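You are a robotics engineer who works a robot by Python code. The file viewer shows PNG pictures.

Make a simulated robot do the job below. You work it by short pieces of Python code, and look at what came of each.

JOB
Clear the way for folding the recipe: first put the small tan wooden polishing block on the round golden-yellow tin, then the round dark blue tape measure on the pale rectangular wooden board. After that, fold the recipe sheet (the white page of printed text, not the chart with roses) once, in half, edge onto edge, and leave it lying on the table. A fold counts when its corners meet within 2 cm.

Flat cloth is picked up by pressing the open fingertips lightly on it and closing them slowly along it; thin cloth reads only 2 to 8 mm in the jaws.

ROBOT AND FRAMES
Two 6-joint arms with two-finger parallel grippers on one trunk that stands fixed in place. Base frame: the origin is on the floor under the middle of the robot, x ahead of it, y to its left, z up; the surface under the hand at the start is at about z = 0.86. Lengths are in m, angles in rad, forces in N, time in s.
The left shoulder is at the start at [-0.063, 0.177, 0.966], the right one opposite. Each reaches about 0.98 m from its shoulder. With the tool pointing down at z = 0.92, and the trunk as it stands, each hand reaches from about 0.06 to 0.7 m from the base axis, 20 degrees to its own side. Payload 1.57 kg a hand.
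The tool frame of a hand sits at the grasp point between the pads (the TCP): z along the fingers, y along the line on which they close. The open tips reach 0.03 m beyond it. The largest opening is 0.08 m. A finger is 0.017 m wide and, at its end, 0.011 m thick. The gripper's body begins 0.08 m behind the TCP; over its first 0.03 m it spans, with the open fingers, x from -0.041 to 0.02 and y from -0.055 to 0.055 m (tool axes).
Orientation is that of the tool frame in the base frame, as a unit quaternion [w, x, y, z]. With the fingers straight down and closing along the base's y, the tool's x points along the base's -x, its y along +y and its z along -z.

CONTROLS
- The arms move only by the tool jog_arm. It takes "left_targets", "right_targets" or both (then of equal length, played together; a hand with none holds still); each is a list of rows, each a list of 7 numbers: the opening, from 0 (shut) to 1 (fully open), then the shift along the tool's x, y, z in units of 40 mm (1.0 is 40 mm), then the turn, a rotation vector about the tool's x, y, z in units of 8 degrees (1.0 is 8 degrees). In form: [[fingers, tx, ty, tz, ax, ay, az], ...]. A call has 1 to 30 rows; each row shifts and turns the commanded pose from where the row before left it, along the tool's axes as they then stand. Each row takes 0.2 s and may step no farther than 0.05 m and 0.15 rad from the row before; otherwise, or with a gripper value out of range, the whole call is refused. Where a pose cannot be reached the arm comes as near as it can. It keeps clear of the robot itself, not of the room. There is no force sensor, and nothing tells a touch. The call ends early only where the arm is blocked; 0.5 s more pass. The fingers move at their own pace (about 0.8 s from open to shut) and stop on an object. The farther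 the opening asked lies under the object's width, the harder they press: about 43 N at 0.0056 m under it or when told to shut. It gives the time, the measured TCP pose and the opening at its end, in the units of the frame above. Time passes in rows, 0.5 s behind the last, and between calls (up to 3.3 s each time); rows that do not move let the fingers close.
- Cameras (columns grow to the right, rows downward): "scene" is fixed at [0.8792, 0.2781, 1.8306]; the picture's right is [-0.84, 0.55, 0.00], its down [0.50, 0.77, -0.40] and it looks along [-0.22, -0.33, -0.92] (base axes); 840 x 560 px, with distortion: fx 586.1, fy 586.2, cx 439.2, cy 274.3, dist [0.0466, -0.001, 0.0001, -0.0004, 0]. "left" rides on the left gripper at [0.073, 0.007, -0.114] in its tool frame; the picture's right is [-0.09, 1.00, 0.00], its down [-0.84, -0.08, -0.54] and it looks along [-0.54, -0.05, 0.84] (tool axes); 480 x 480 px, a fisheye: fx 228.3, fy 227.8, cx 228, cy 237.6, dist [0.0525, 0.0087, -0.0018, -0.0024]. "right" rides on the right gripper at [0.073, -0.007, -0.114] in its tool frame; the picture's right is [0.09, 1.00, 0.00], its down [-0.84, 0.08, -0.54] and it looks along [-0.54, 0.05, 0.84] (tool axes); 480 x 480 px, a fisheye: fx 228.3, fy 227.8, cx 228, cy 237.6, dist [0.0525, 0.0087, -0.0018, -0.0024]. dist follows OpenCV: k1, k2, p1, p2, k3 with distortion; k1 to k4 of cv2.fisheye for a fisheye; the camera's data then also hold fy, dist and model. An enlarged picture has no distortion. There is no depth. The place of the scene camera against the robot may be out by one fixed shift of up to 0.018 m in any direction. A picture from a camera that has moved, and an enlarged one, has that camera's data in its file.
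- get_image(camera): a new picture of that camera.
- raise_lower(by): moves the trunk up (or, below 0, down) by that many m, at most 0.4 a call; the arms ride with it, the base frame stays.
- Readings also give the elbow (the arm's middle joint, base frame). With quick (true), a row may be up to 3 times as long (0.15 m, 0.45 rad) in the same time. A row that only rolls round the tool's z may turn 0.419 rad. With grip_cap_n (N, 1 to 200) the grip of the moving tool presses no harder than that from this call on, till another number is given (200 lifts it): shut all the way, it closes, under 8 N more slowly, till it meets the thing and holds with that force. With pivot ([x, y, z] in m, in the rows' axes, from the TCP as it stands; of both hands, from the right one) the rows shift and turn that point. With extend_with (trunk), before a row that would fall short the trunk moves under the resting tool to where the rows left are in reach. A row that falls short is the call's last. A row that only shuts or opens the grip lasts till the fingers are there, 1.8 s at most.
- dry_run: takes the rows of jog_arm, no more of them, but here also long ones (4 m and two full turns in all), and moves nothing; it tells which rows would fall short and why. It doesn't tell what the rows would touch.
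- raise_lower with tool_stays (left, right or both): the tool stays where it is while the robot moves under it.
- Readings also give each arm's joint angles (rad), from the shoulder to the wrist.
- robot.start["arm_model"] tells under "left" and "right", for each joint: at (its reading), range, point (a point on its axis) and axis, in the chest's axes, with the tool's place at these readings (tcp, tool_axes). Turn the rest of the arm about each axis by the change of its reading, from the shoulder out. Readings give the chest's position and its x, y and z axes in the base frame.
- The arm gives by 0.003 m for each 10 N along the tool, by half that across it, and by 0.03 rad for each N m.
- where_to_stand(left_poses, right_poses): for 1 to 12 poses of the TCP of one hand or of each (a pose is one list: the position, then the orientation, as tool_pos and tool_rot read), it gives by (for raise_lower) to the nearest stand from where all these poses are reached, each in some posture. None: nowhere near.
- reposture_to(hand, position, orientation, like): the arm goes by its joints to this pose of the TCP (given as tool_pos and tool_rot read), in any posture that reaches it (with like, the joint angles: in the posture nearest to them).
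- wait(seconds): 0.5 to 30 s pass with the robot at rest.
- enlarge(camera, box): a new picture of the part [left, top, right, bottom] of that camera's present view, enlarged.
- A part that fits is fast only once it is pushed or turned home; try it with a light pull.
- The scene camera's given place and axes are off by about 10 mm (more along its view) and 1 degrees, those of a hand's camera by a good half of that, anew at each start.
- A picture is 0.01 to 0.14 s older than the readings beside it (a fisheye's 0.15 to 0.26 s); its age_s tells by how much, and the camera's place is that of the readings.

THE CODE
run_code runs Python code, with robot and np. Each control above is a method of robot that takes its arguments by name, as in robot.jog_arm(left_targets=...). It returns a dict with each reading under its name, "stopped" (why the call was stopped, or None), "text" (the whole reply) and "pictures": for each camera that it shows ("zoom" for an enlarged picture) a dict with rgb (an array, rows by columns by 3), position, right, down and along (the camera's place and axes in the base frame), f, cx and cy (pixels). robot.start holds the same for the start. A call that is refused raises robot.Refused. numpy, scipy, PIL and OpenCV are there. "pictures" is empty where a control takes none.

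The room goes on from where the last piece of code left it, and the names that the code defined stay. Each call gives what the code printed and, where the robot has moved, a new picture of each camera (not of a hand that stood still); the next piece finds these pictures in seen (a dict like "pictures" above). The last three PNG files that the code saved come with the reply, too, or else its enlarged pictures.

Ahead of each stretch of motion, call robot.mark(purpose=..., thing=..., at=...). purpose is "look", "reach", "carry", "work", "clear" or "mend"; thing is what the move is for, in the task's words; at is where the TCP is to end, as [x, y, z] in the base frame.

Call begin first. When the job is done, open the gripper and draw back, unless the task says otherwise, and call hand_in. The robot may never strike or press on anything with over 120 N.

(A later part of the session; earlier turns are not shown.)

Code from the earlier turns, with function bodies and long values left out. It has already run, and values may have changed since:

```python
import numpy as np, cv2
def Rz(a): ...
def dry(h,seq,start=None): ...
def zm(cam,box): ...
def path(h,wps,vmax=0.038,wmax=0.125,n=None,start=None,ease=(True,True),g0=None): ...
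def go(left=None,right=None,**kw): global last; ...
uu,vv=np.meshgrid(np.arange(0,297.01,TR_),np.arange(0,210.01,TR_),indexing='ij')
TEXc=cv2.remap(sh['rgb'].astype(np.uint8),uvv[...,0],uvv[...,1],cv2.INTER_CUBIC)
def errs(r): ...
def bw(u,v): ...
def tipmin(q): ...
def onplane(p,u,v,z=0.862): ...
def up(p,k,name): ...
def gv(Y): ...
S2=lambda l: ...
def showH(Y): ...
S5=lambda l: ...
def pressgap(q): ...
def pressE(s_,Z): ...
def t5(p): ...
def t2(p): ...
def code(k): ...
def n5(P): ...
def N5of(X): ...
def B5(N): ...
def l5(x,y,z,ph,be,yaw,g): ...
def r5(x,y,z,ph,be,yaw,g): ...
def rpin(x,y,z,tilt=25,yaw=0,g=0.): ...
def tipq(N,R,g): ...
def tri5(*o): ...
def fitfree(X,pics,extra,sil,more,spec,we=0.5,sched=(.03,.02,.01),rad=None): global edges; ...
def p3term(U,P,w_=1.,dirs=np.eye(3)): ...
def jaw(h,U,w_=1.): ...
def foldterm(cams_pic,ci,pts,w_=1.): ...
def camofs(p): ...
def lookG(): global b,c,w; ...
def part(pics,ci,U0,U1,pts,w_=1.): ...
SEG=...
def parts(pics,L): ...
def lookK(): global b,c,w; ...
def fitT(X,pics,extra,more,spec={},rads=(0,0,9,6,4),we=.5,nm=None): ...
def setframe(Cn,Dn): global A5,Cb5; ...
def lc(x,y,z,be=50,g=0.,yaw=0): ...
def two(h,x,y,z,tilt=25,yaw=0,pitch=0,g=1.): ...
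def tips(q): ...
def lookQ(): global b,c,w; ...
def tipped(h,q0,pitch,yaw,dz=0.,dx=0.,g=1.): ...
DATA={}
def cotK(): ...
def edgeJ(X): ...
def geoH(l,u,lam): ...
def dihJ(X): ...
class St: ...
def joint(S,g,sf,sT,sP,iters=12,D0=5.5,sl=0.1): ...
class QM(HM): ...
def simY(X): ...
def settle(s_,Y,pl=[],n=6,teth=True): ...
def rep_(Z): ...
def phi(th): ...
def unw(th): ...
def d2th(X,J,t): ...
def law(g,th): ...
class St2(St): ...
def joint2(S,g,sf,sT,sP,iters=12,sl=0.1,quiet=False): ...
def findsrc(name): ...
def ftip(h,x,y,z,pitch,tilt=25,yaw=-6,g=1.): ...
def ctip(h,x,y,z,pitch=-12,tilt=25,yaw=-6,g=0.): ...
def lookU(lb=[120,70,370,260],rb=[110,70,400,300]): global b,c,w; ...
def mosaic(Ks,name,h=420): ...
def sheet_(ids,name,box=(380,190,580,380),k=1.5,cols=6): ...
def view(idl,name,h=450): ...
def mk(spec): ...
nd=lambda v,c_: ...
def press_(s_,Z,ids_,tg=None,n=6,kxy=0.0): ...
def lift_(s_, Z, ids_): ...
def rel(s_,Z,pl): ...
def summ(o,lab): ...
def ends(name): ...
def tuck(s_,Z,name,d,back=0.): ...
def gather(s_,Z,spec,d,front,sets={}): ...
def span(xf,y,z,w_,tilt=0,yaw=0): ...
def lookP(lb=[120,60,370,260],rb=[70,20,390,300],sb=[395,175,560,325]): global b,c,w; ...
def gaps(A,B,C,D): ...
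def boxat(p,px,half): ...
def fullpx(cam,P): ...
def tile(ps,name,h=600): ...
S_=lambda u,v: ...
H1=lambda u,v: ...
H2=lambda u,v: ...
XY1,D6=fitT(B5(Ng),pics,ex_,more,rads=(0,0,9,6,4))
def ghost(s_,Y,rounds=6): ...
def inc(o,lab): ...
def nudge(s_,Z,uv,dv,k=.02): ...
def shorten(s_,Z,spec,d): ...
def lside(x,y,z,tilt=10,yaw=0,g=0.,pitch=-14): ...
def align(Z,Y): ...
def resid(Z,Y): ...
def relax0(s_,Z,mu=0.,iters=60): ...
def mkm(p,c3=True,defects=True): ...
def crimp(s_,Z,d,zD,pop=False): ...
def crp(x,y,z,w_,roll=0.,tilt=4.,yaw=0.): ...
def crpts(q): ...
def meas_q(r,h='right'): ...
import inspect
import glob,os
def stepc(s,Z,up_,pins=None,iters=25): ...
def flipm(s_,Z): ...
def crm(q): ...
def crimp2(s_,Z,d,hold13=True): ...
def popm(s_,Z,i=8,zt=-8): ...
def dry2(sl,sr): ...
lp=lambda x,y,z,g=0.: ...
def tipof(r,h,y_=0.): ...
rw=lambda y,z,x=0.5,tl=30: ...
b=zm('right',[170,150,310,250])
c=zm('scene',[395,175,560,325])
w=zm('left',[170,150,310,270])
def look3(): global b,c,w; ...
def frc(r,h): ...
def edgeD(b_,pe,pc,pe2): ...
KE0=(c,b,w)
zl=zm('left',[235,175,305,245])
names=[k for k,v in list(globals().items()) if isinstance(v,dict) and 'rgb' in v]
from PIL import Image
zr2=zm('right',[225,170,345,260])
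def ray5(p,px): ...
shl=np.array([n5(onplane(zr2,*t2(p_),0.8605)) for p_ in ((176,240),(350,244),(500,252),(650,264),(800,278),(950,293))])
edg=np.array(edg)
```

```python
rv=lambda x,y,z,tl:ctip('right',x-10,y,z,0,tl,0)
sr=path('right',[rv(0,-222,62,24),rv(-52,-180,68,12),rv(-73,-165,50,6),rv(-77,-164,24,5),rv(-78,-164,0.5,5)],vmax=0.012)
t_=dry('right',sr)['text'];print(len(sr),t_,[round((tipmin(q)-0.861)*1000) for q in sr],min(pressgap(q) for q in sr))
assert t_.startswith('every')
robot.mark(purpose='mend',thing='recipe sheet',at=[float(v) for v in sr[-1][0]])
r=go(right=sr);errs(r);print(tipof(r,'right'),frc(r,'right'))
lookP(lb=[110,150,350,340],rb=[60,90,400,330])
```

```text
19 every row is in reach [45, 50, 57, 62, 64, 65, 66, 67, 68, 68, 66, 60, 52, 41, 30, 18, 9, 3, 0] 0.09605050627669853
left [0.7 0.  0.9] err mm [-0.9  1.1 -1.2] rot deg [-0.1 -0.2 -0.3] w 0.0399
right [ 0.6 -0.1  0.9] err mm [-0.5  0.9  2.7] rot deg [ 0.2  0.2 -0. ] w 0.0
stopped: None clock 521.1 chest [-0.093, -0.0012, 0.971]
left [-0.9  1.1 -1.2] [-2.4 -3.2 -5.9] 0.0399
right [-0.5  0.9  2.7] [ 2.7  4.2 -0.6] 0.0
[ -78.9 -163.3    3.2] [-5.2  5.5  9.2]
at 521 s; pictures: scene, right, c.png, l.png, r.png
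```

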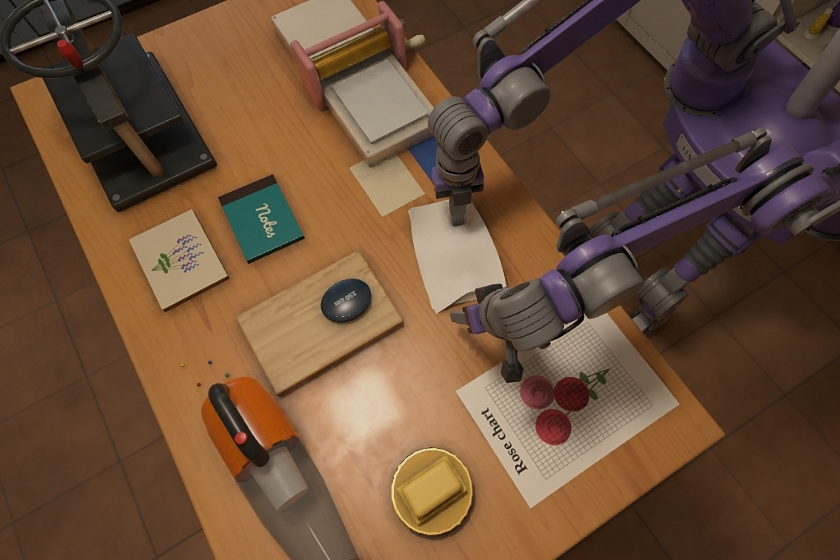

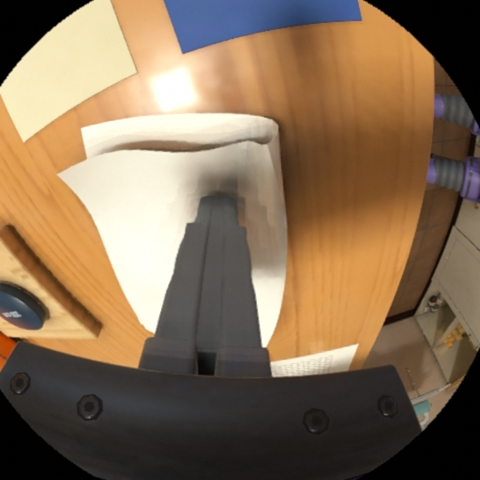

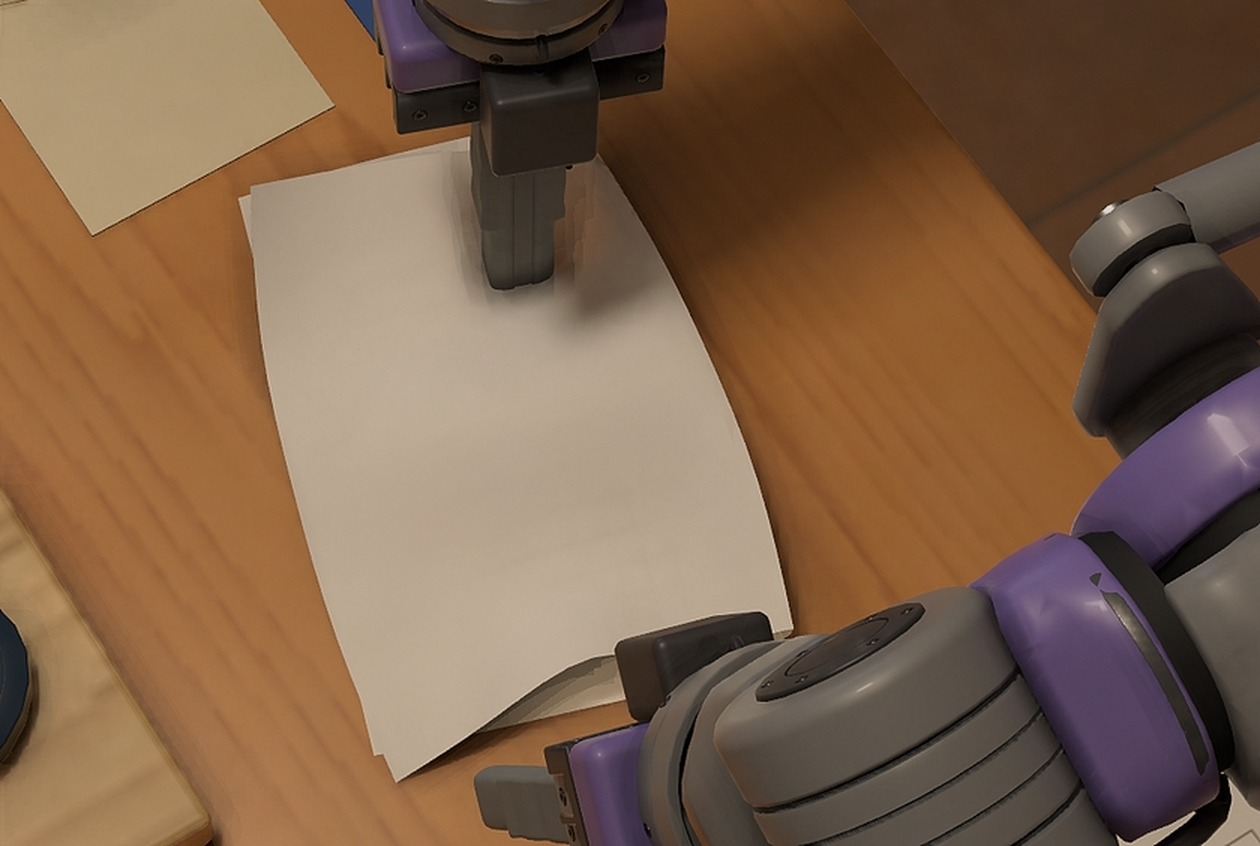

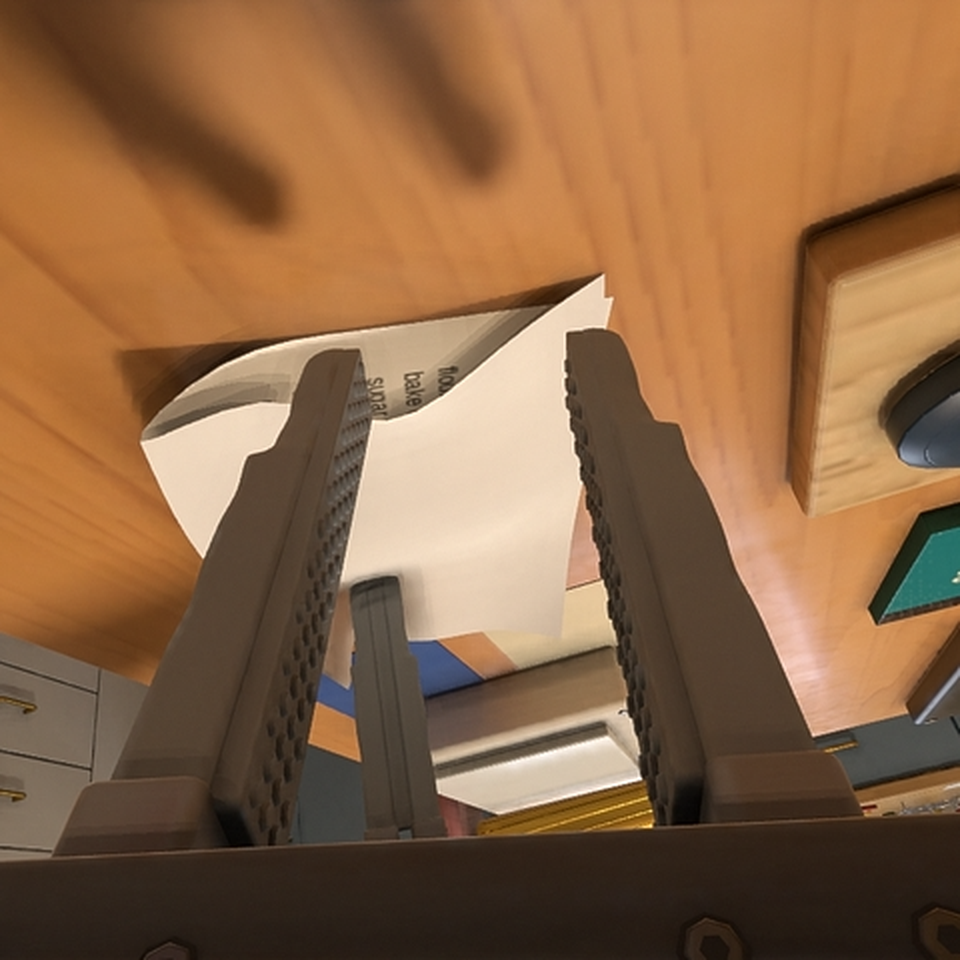

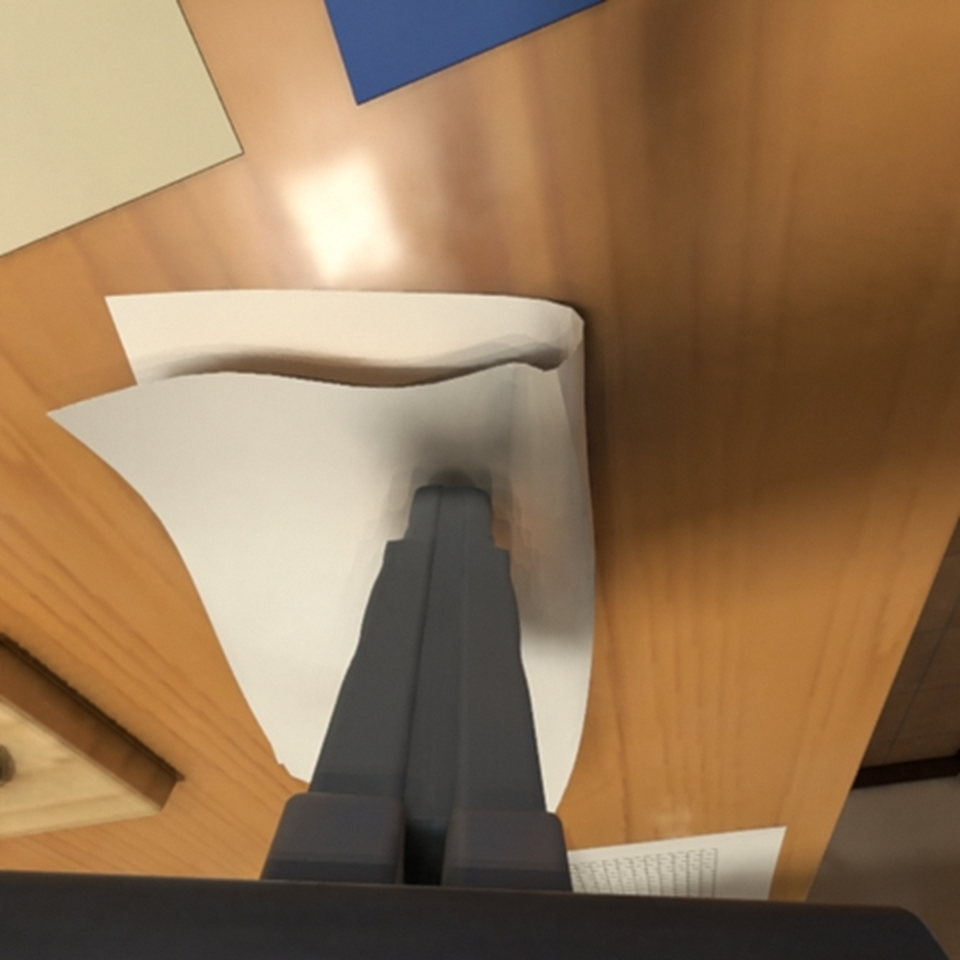

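```python
KF0=(c,b,w)
sr=[rv(-78,-164,z_,5) for z_ in (2,4.5,8,12,16,20,24.5,29,34,40,47)]
sr+=path('right',[rv(-72,-172,64,8),rv(-48,-210,68,19),rv(-26,-240,50,28)],start=sr[-1][:2],g0=0.,vmax=0.014,ease=(False,True))
t_=dry('right',sr)['text'];print(len(sr),t_,[round((tipmin(q)-0.861)*1000) for q in sr],min(pressgap(q) for q in sr))
assert t_.startswith('every')
robot.mark(purpose='clear',thing='recipe sheet',at=[float(v) for v in sr[-1][0]])
r=go(right=sr);errs(r)
lookP(lb=[110,150,350,340],rb=[120,120,360,300])
```

```text
21 every row is in reach [2, 5, 8, 12, 16, 20, 24, 29, 34, 40, 47, 59, 65, 67, 68, 68, 67, 61, 56, 52, 50] 0.10272531224244419
left [0.7 0.  0.9] err mm [-0.2  0.6 -1.2] rot deg [-0.1 -0.2 -0.3] w 0.0399
right [ 0.6 -0.3  0.9] err mm [-0.1  1.1  0. ] rot deg [0.  0.2 0.1] w 0.0
stopped: None clock 525.7 chest [-0.0926, -0.0013, 0.971]
left [-0.2  0.6 -1.2] [-2.4 -3.2 -5.9] 0.0399
right [-0.1  1.1  0. ] [0.2 3.6 0.8] 0.0
at 526 s; pictures: scene, right, c.png, l.png, r.png
```

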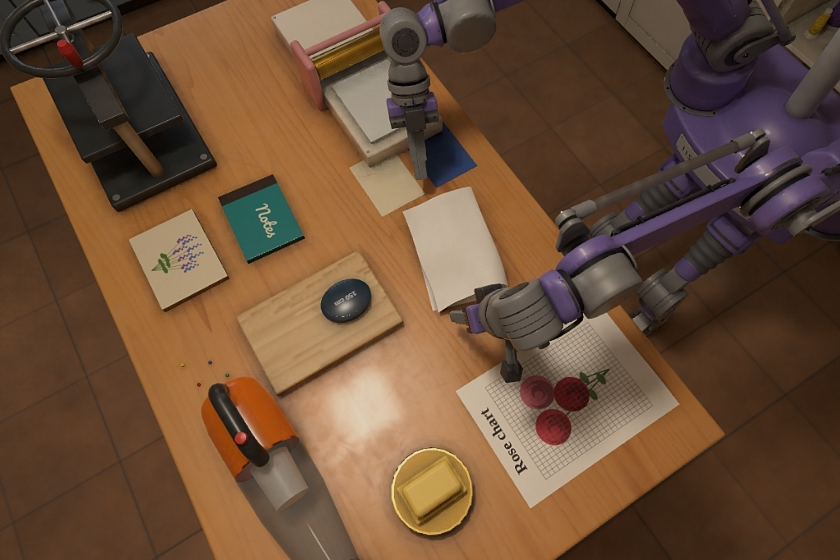

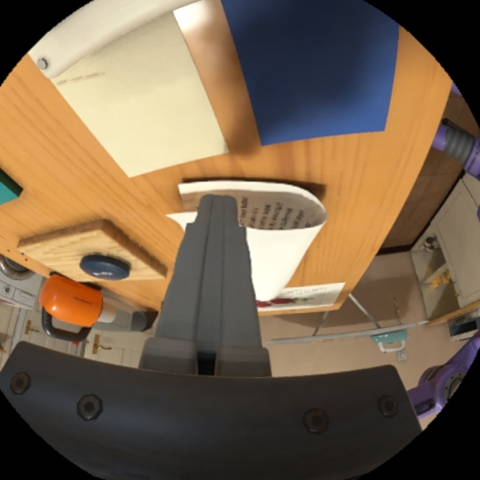

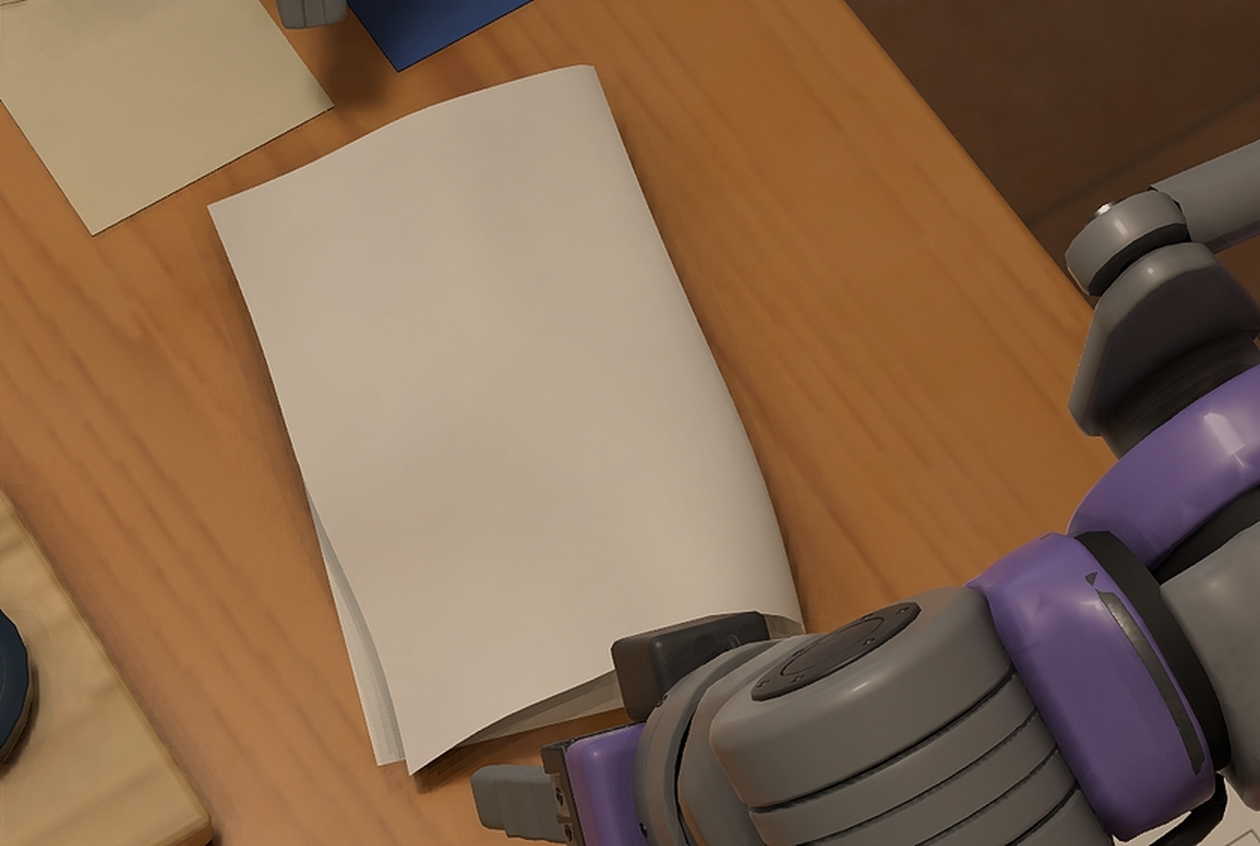

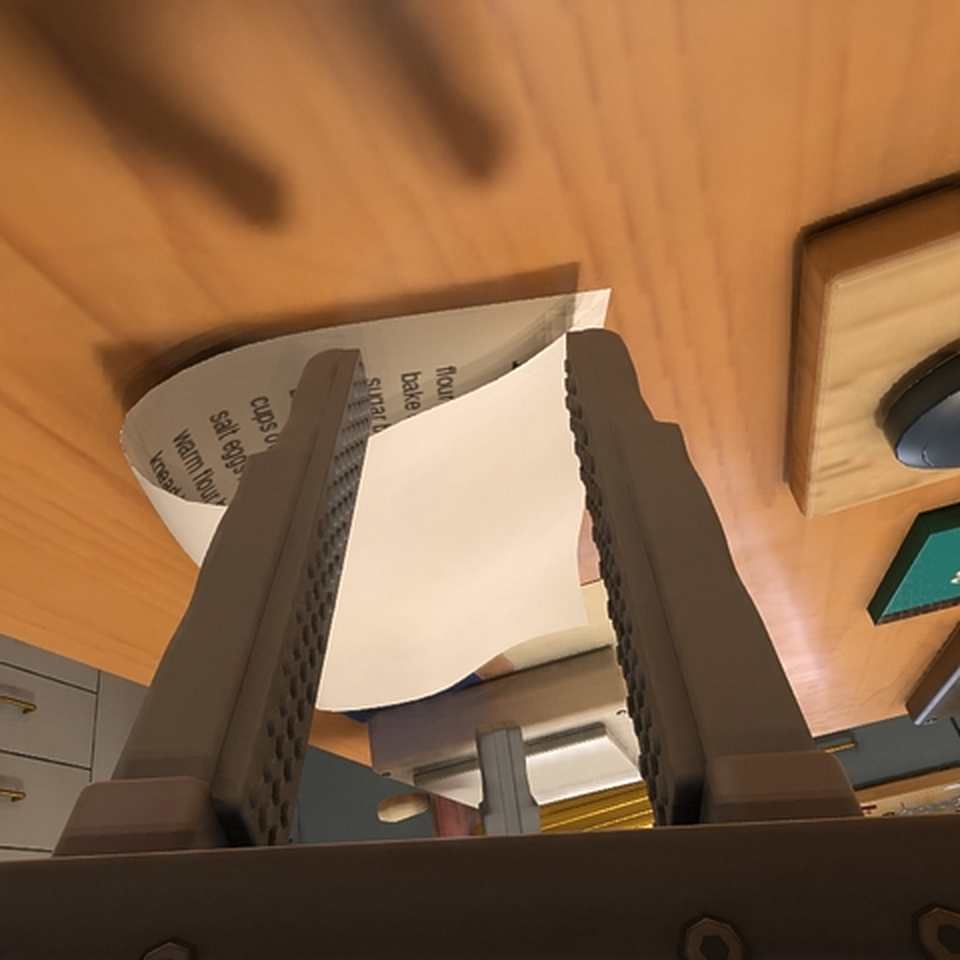

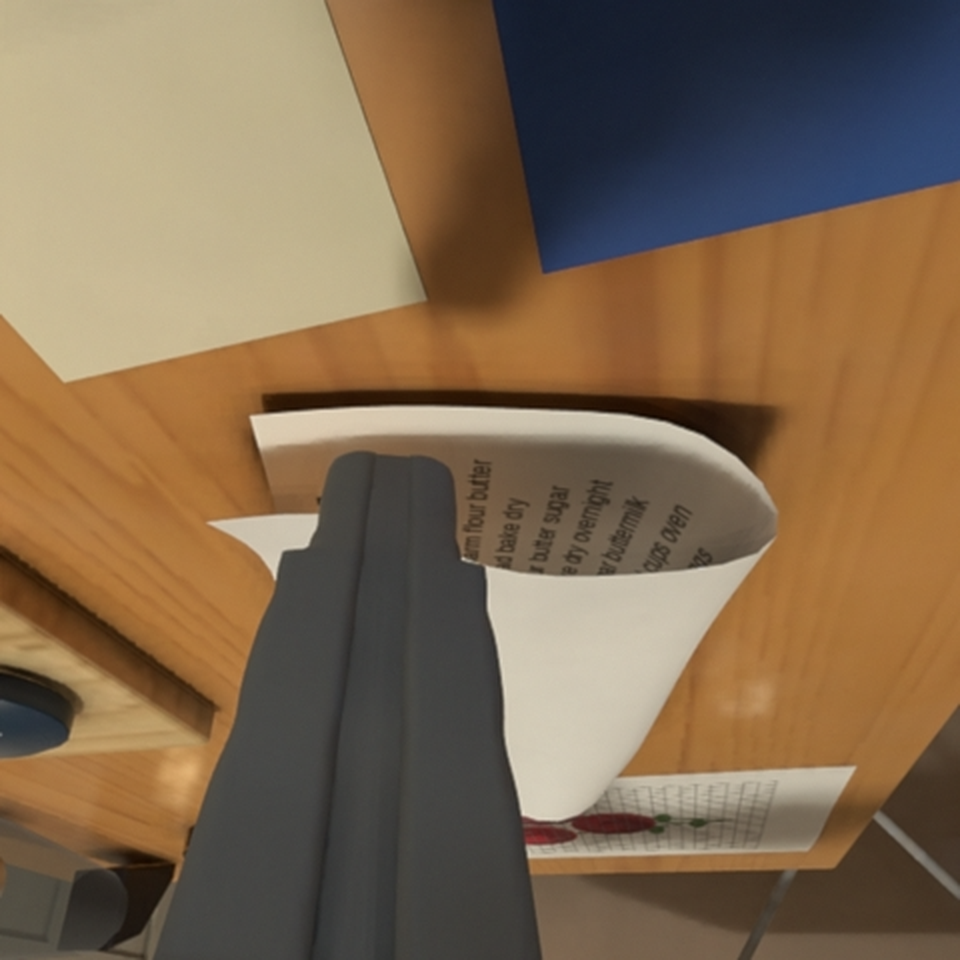

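```python
KF1=(c,b,w)
def Dsh(b_,pd,ps):
    a,d=ray5(b_,pd);sh=n5(onplane(b_,*t2(ps),0.8605));zz=np.linspace(0,30,301);P=a+zz[:,None]*d;S=P+np.array([-.19,.15,-1])*(zz[:,None]+.5);k=np.argmin(np.linalg.norm((S-sh)[:,:2],axis=1));return P[k],(S[k]-sh)[:2]
A_=tri5((c,*t5((207,207))),(b,*t2((207,522))));A2_=tri5((c,*t5((207,207))),(w,*t2((588,626))));C_=tri5((c,*t5((377,765))),(w,*t2((611,289))));D_=Dsh(b,(250,415),(262,395));print(A_,A2_,C_,D_)
a,d=(n5(onplane(c,*t5((410,775)),0.861)),None);d=(n5(onplane(c,*t5((410,775)),0.871))-a)/10
print('B ray',a,d,'B shadow',n5(onplane(w,*t2((578,262)),0.8605)),'before: B',[8.2,7.9,16.5],'shadow',n5(onplane(zl,*t2((527,229)),0.8605)))
zs=zm('scene',[415,285,455,325]);zl=zm('left',[225,175,295,245]);zr=zm('right',[150,160,230,230]);up(zs,1.5,'c.png');up(zl,2,'l.png');up(zr,2,'r.png')
```

```text
(array([  19.3, -182.4,   29.6]), array([1.4, 1.4])) (array([  18.2, -182.5,   28.6]), array([0.3, 0.3])) (array([-1.3,  5.5, -1.4]), array([0.6, 0.6])) (array([  11.7, -197.7,    7.6]), array([ 0.1, -0. ]))
B ray [-11.   10.8   0. ] [0.1 0.4 1. ] B shadow [-12.9  18.5  -0.5] before: B [8.2, 7.9, 16.5] shadow [ 4.7 10.9 -0.5]
at 526 s; pictures: c.png, l.png, r.png
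```

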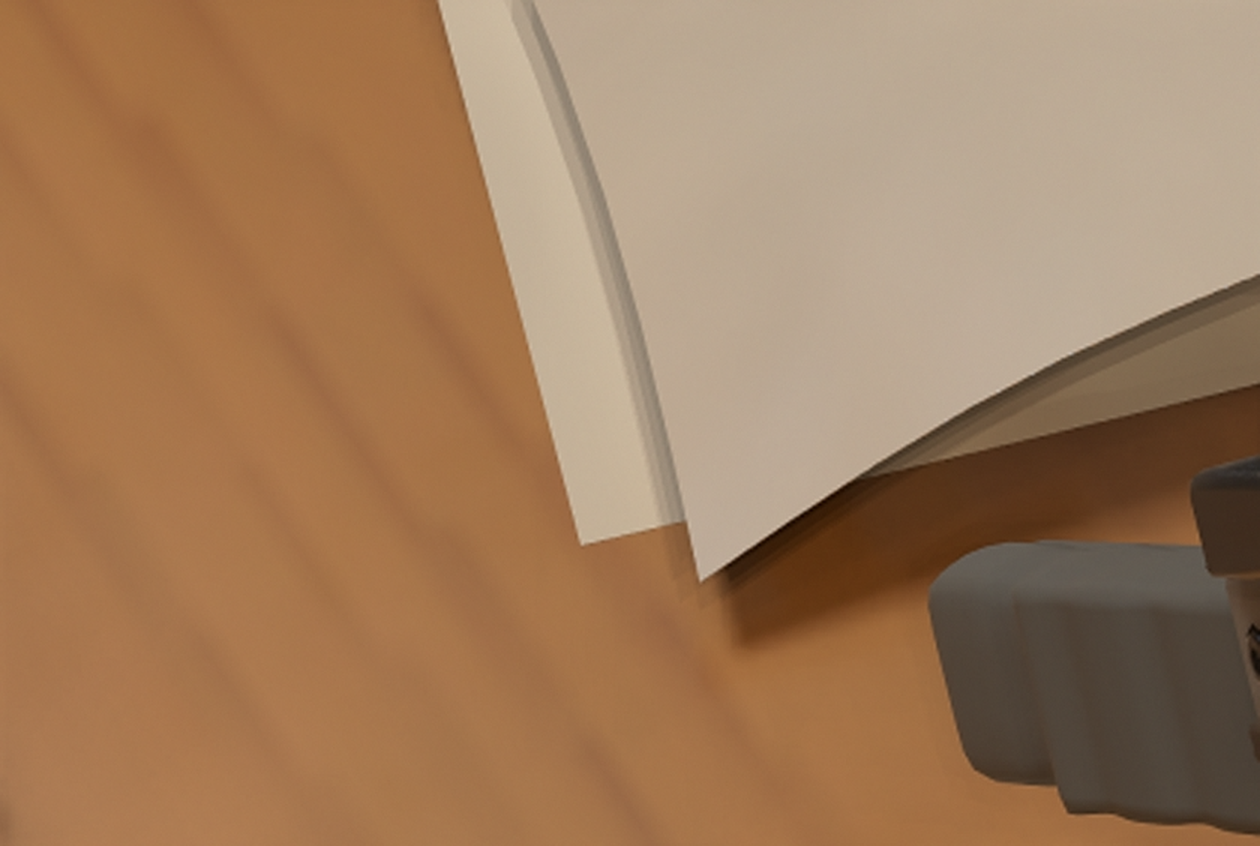

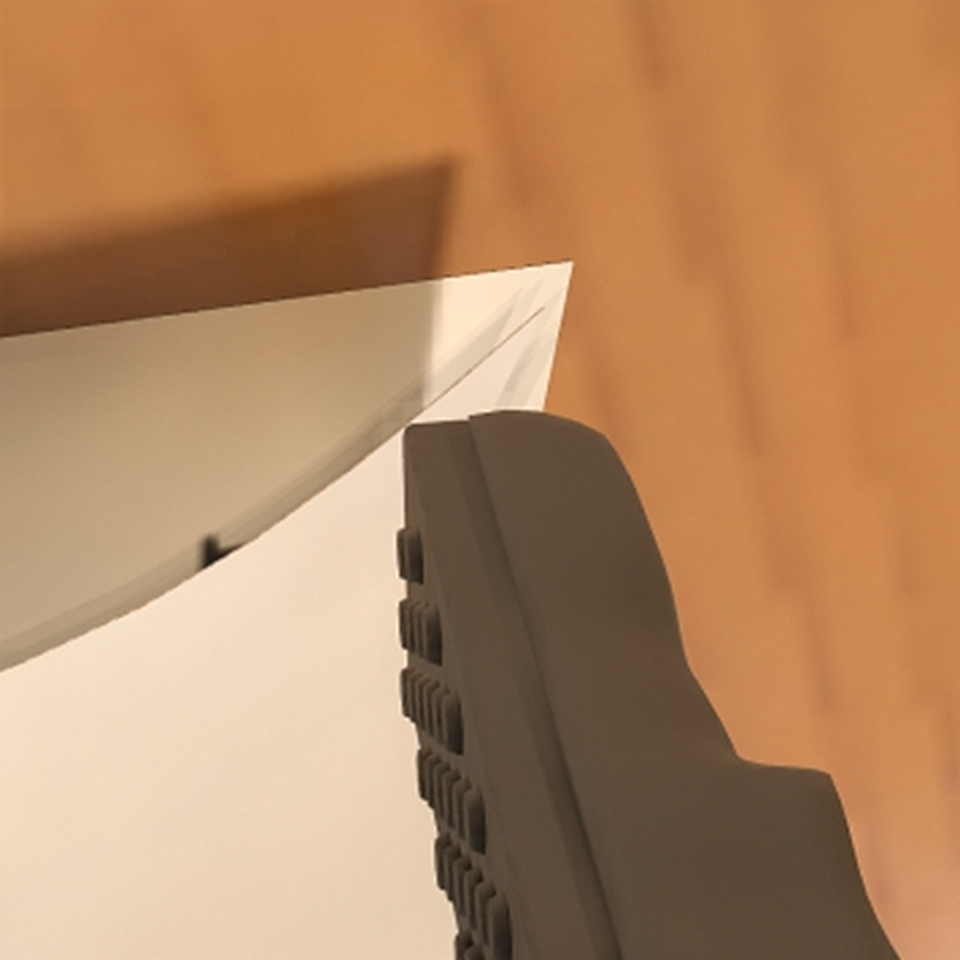

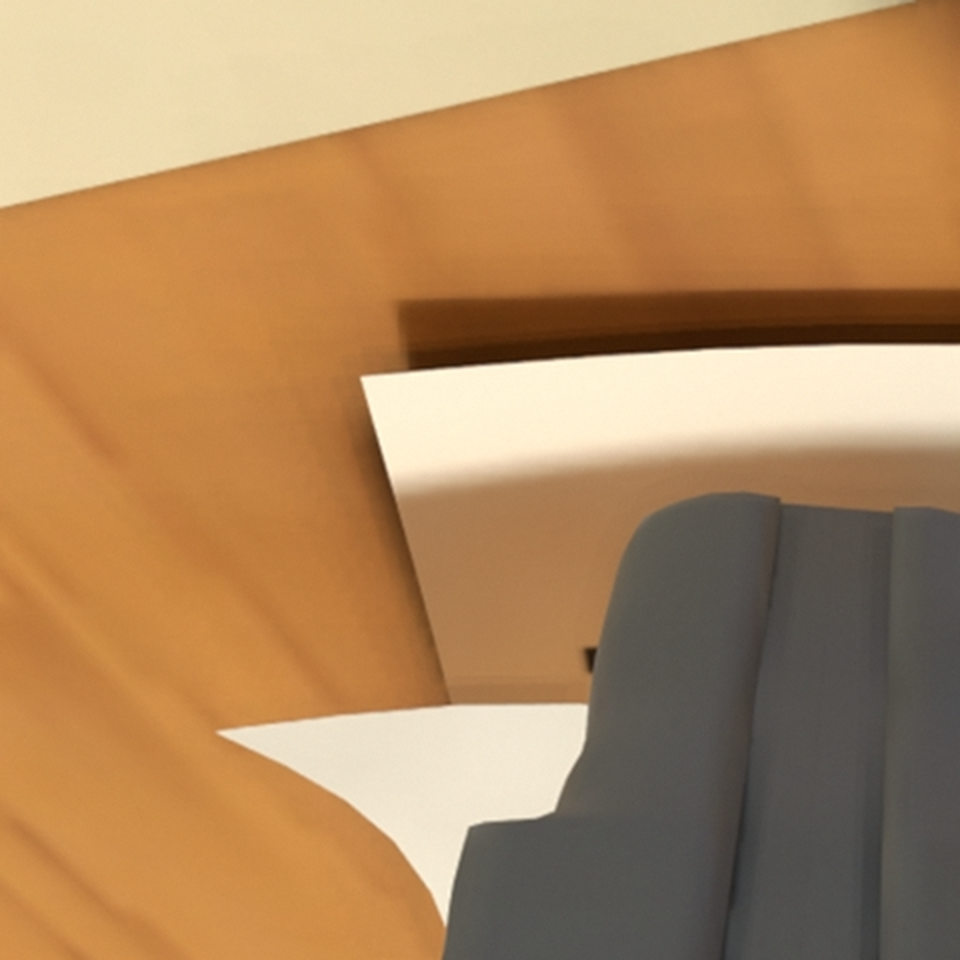

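```python
print(SEG)
for nm,K_ in (('a',KE0),):
    up(K_[0],1.5,'c.png');up(K_[1],2,'r.png');up(K_[2],2,'l.png')
```

```text
{'Lu': ((148.5, 0), (297, 0)), 'Ll': ((0, 0), (148.5, 0)), 'Ru': ((148.5, 210), (297, 210)), 'Rl': ((0, 210), (148.5, 210)), 'N': ((297, 0), (297, 210)), 'F': ((0, 0), (0, 210)), 'V': ((148.5, 0), (148.5, 210)), 'Lm': ((90, 0), (297, 0)), 'Rm': ((90, 210), (297, 210))}
at 526 s; pictures: c.png, r.png, l.png
```

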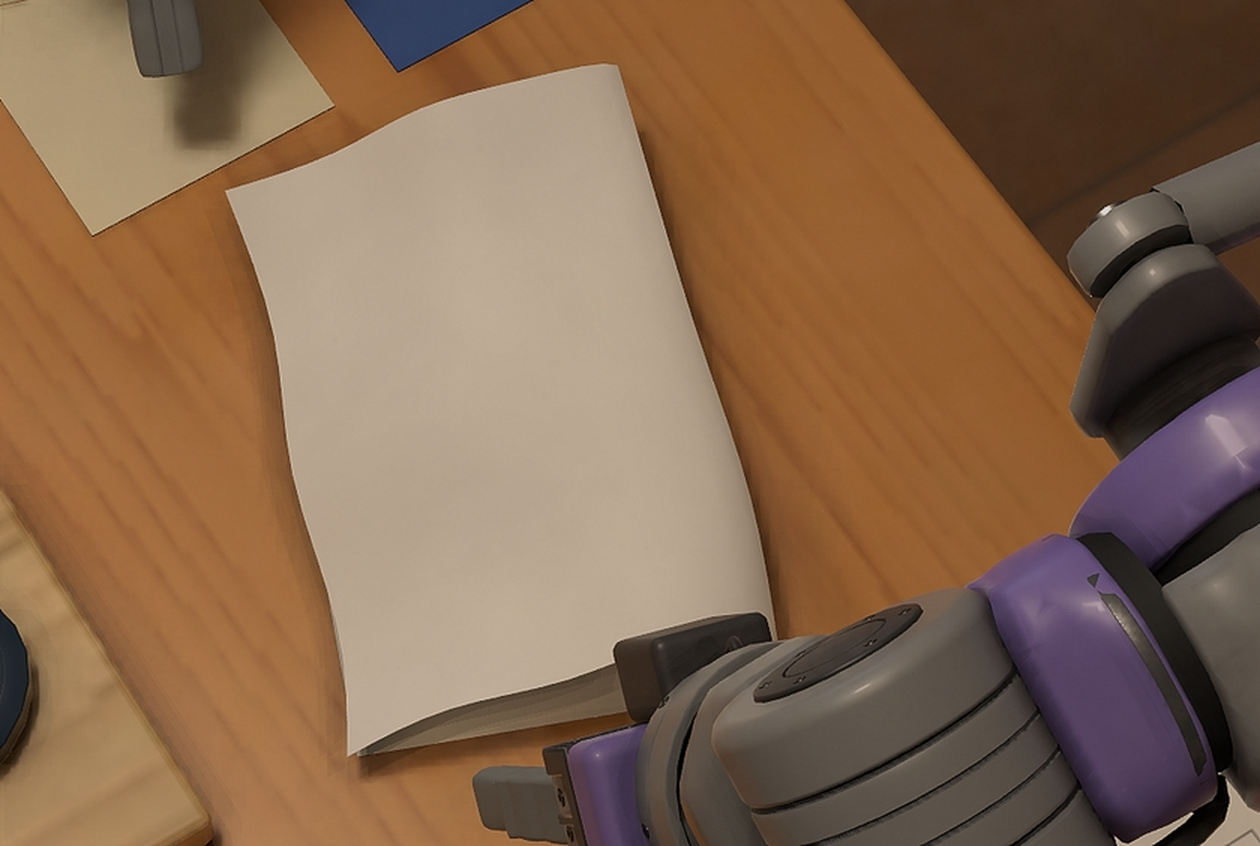

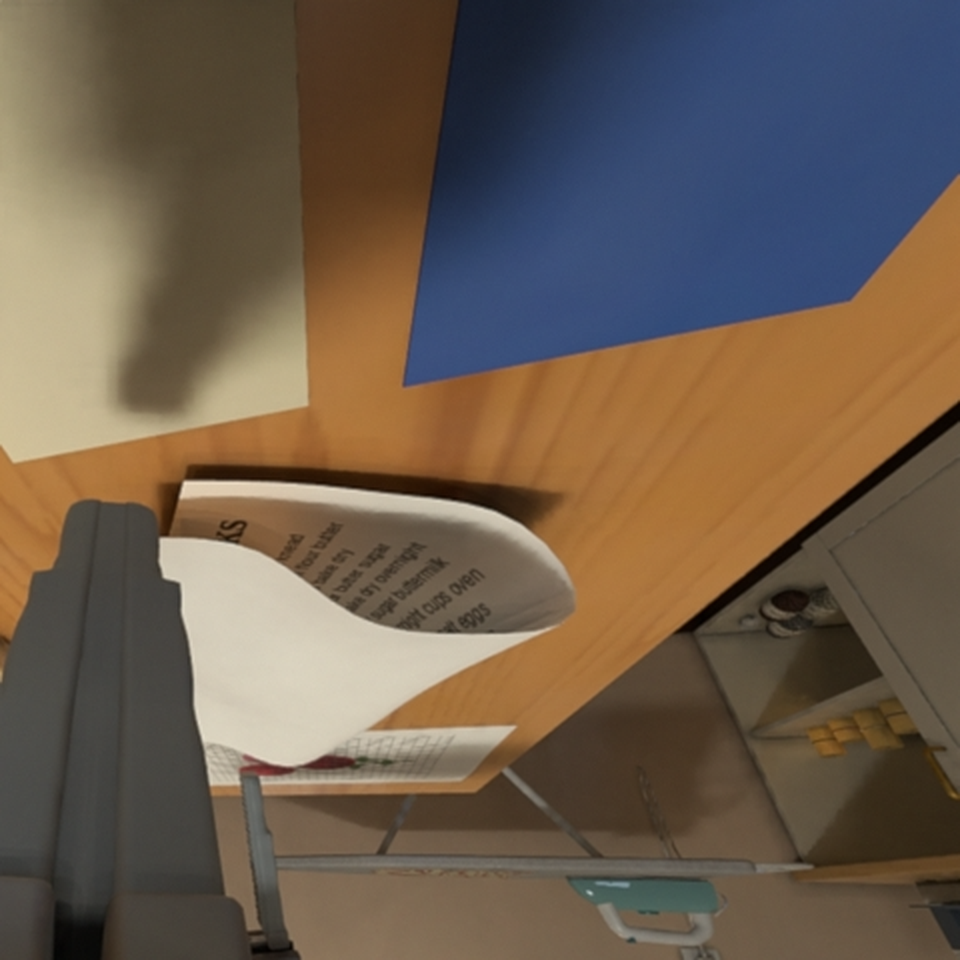

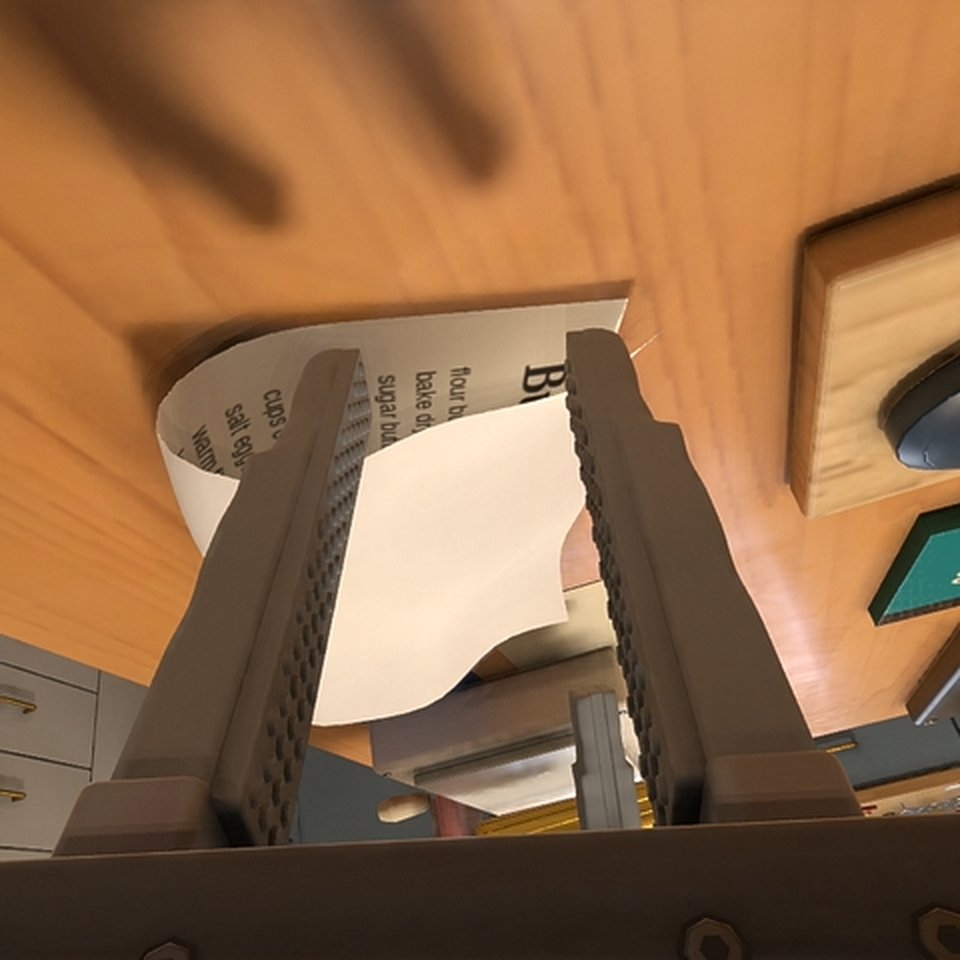

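```python
np.set_printoptions(precision=0,suppress=True,linewidth=220)
spec0={(3,4):-5.}
def fitstate(nm,pics,ex_,PL_,X0,spec=spec0):
    more=parts(pics,PL_)
    X,D6_=fitT(X0,pics,ex_,more,spec=spec,rads=(0,0,9,6,4))
    DATA[nm]=dict(pics=pics,ex=ex_,PL=PL_,X=X.copy());print(nm);print(N5of(X).reshape(9,15));showH(X);print(gv(X));return X
pics=list(KE0)
ex_=[(0,np.array([[297,0],[0,0.],[297,210],[148.5,210]]),S5([(348,755),(357,756),(225,190),(616,65)]),2),
(2,np.array([[297,0],[0,0.],[297,210],[148.5,0]]),S2([(661,331),(627,298),(567,622),(157,425)]),2),(1,np.array([[148.5,210],[0,210]]),S2([(575,603),(184,480)]),2)]
PL_=[(0,'N',S5([(243,238),(262,290),(276,345),(283,410),(295,480),(312,545),(332,610),(344,675),(346,720)]),1.5),
(0,'Lu',S5([(385,736),(420,718),(470,703),(540,686),(605,665)]),2),(0,'Ll',S5([(420,747),(520,731),(620,714)]),1.5),
(0,'Ru',S5([(270,177),(320,160),(370,135),(420,109),(480,90),(540,76),(590,65)]),1.5),(0,'V',S5([(634,125),(660,215),(688,305),(716,390),(742,470),(762,550)]),1),
(2,'Lu',S2([(175,453),(205,470),(235,478),(370,455),(410,434),(450,420),(510,408),(560,397),(640,348)]),2),(2,'Ll',S2([(170,390),(200,365),(240,343),(290,329),(360,321),(450,313),(550,304)]),2),
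(2,'N',S2([(580,508),(567,530),(560,560),(562,595)]),1),(2,'Ru',S2([(535,625),(500,645),(470,672),(435,702),(390,717),(340,724)]),.8),(2,'V',S2([(170,475),(185,520),(200,550)]),.7),
(1,'Ru',S2([(165,537),(210,539),(255,549),(290,570),(325,595),(360,617),(400,629),(450,633),(510,632),(555,626)]),2),(1,'Rl',S2([(230,480),(300,483),(380,492),(450,502),(500,513),(540,541),(565,570)]),2),
(1,'F',S2([(178,505),(171,532)]),1),(1,'V',S2([(520,644),(460,672),(420,695)]),.5),(1,'Lu',S2([(215,746),(250,758),(290,766),(325,760)]),.6)]
XZ0=fitstate('Z0',pics,ex_,PL_,B5(N5of(XY1)+[3,0,0]))
pics=list(KF1)
ex_=[(0,np.array([[297,0],[0,0.],[297,210],[148.5,210]]),S5([(410,775),(377,765),(207,207),(592,66)]),2),
(2,np.array([[297,0],[0,0.],[297,210],[148.5,0]]),S2([(602,301),(611,289),(588,626),(121,438)]),2),(1,np.array([[148.5,210],[0,210],[297,210]]),S2([(777,520),(250,415),(207,522)]),2)]
PL_=[(0,'N',S5([(225,255),(247,310),(268,370),(288,432),(310,490),(340,555),(370,620),(388,680),(401,735)]),1.5),(0,'F',S5([(320,545),(340,620),(358,695)]),1.5),
(0,'Lu',S5([(450,750),(500,718),(555,694),(605,673)]),2),(0,'Ll',S5([(480,741),(550,726),(620,709)]),1.5),
(0,'Ru',S5([(250,188),(300,166),(350,140),(400,117),(460,96),(520,78),(570,66)]),1.5),(0,'V',S5([(613,120),(650,215),(688,305),(725,390),(760,475),(785,555)]),1),
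(2,'Lu',S2([(145,475),(180,497),(220,506),(375,434),(420,414),(470,394),(520,364),(560,337)]),2),(2,'Ll',S2([(135,403),(170,375),(215,353),(280,337),(360,322),(450,310),(550,297)]),2),
(2,'N',S2([(581,515),(579,555),(583,595)]),1),(2,'Ru',S2([(550,630),(510,648),(470,676),(425,698),(380,708),(335,711)]),.8),(2,'V',S2([(145,488),(170,530),(195,563)]),.7),
(1,'Ru',S2([(250,517),(310,515),(495,565),(550,574),(620,576),(690,570),(745,558),(768,542)]),2),(1,'Rl',S2([(300,410),(380,405),(460,406),(560,409),(630,414),(690,432),(735,462),(762,490)]),2),
(1,'F',S2([(260,455),(272,505)]),1),(1,'N',S2([(245,545),(270,575)]),1),(1,'V',S2([(720,610),(680,680),(640,745)]),.5),(1,'Lu',S2([(530,819),(565,820),(592,808)]),.6)]
XZ1=fitstate('Z1',pics,ex_,PL_,B5((N5of(XY1)+[0,0,0])@Rz(3.7).T+[-1,5,0]))
```

```text
[42, 20] 54.5 [ 1.  3.  3.  2.  1.  1.  1.  0.  0.  1.  1.  0.  0.  3.  0.  4.  1.  0.  1.  8. 16.  0.  4.  3.]
Z0
[[   4.    2.   -1.    3.  -51.   -1.    2. -103.    2.    0. -156.    4.    1. -204.    8.]
 [ -33.    3.   -1.  -33.  -50.    3.  -35. -102.    2.  -36. -153.   -0.  -36. -205.    5.]
 [ -69.    3.    0.  -70.  -49.    5.  -72. -100.   -1.  -72. -153.   -0.  -72. -205.    8.]
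 [-104.    5.    4. -106.  -47.    6. -108.  -99.    4. -108. -151.    9. -109. -203.   10.]
 [-127.    8.   32. -132.  -46.   33. -128.  -99.   36. -125. -150.   43. -122. -201.   44.]
 [ -95.    3.   51.  -97.  -46.   46.  -93.  -98.   51.  -90. -147.   33.  -89. -196.   51.]
 [ -60.    4.   36.  -65.  -46.   26.  -56.  -94.   44.  -54. -145.   31.  -53. -194.   48.]
 [ -24.    4.   34.  -31.  -44.   14.  -21.  -91.   34.  -17. -144.   35.  -25. -195.   25.]
 [   7.    7.   17.    2.  -41.   -1.    8.  -91.   10.    3. -143.    5.   11. -192.   22.]]
0 lat  lon [-1.  4.  6.] dia [ 7. -7. -9.  4.]
1 lat [-5.  3.  3.  4.] lon [-7.  4.  6.] dia [ 2. -9.  5.  6.]
2 lat [2. 5. 7. 9.] lon [-9.  3.  4.] dia [ -5.   7.   8. -13.]
3 lat [50. 40. 44. 60.] lon [ 0. -3. -7.] dia [-5. 14.  7.  6.]
4 lat [103. 102.  94. 129.] lon [ -6.  -3. -20.] dia [ 14.  -4.  48. -36.]
5 lat [43. 54. -7. 15.] lon [-20.  41. -35.] dia [ 10. -27. -10.   2.]
6 lat [-29.  10.  15.  -9.] lon [-47.  38. -18.] dia [ 22.  -4. -28.  57.]
7 lat [ 8.  7. 46. 16.] lon [-46.  10.   6.] dia [ -6.  21.  21. -64.]
8 lat  lon  dia 
(array([ 3.,  5., 18.]), array([10., 13., 14.]))
[25, 19] 58.3 [ 2.  2.  6.  4.  1.  1.  0.  1.  0.  0.  1.  1.  2.  0.  2.  0.  2.  3.  0.  0.  1.  1. 18.  0.  4.  6.]
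Z1
[[  -1.    6.   -1.    2.  -46.    4.    4.  -99.   10.    5. -151.   12.   10. -198.    7.]
 [ -38.    4.   -1.  -35.  -48.    4.  -32. -100.    2.  -32. -151.   14.  -26. -202.    4.]
 [ -74.    3.    1.  -71.  -49.    5.  -68. -101.   -1.  -66. -153.   -1.  -62. -205.    4.]
 [-110.    1.    4. -107.  -50.    6. -105. -102.    2. -102. -154.    6.  -97. -205.    6.]
 [-136.    2.   29. -138.  -51.   27. -130. -104.   29. -124. -156.   35. -115. -207.   36.]
 [-108.    0.   54. -107.  -50.   48.  -98. -101.   49.  -87. -149.   31.  -85. -199.   46.]
 [ -76.    4.   38.  -77.  -46.   26.  -63.  -92.   45.  -55. -143.   47.  -48. -195.   44.]
 [ -41.    8.   30.  -43.  -40.   13.  -29.  -87.   31.  -20. -139.   34.  -16. -191.   30.]
 [ -10.   16.   13.  -10.  -35.   -1.    3.  -83.   14.    9. -134.   13.   19. -183.   29.]]
0 lat  lon [  0.   6. -18.] dia [  0. -15.  17.  -8.]
1 lat [  2.  13.  -6. -18.] lon [ -8.  19. -11.] dia [ -1.  -7. -23.  28.]
2 lat [ 3.  4. 27. 10.] lon [-8.  3.  2.] dia [-6.  5.  7. -8.]
3 lat [44. 30. 36. 49.] lon [ 1. -3. -4.] dia [-11.  14.   8.   6.]
4 lat [103. 100.  96. 128.] lon [ -3.  -6. -21.] dia [ 11.   3.  45. -29.]
5 lat [59. 68.  1. -7.] lon [-19.  42. -16.] dia [ 14. -39. -40.  36.]
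6 lat [-23.  17.  50.  18.] lon [-46.  20.   8.] dia [11.  3. -3.  4.]
7 lat [ 8. -2.  7. 12.] lon [-39.  13.   4.] dia [-10.   8.  10. -45.]
8 lat  lon  dia 
(array([-8., 11., 13.]), array([ 9., 15., 22.]))
at 526 s; pictures: none, as the robot has not moved
```

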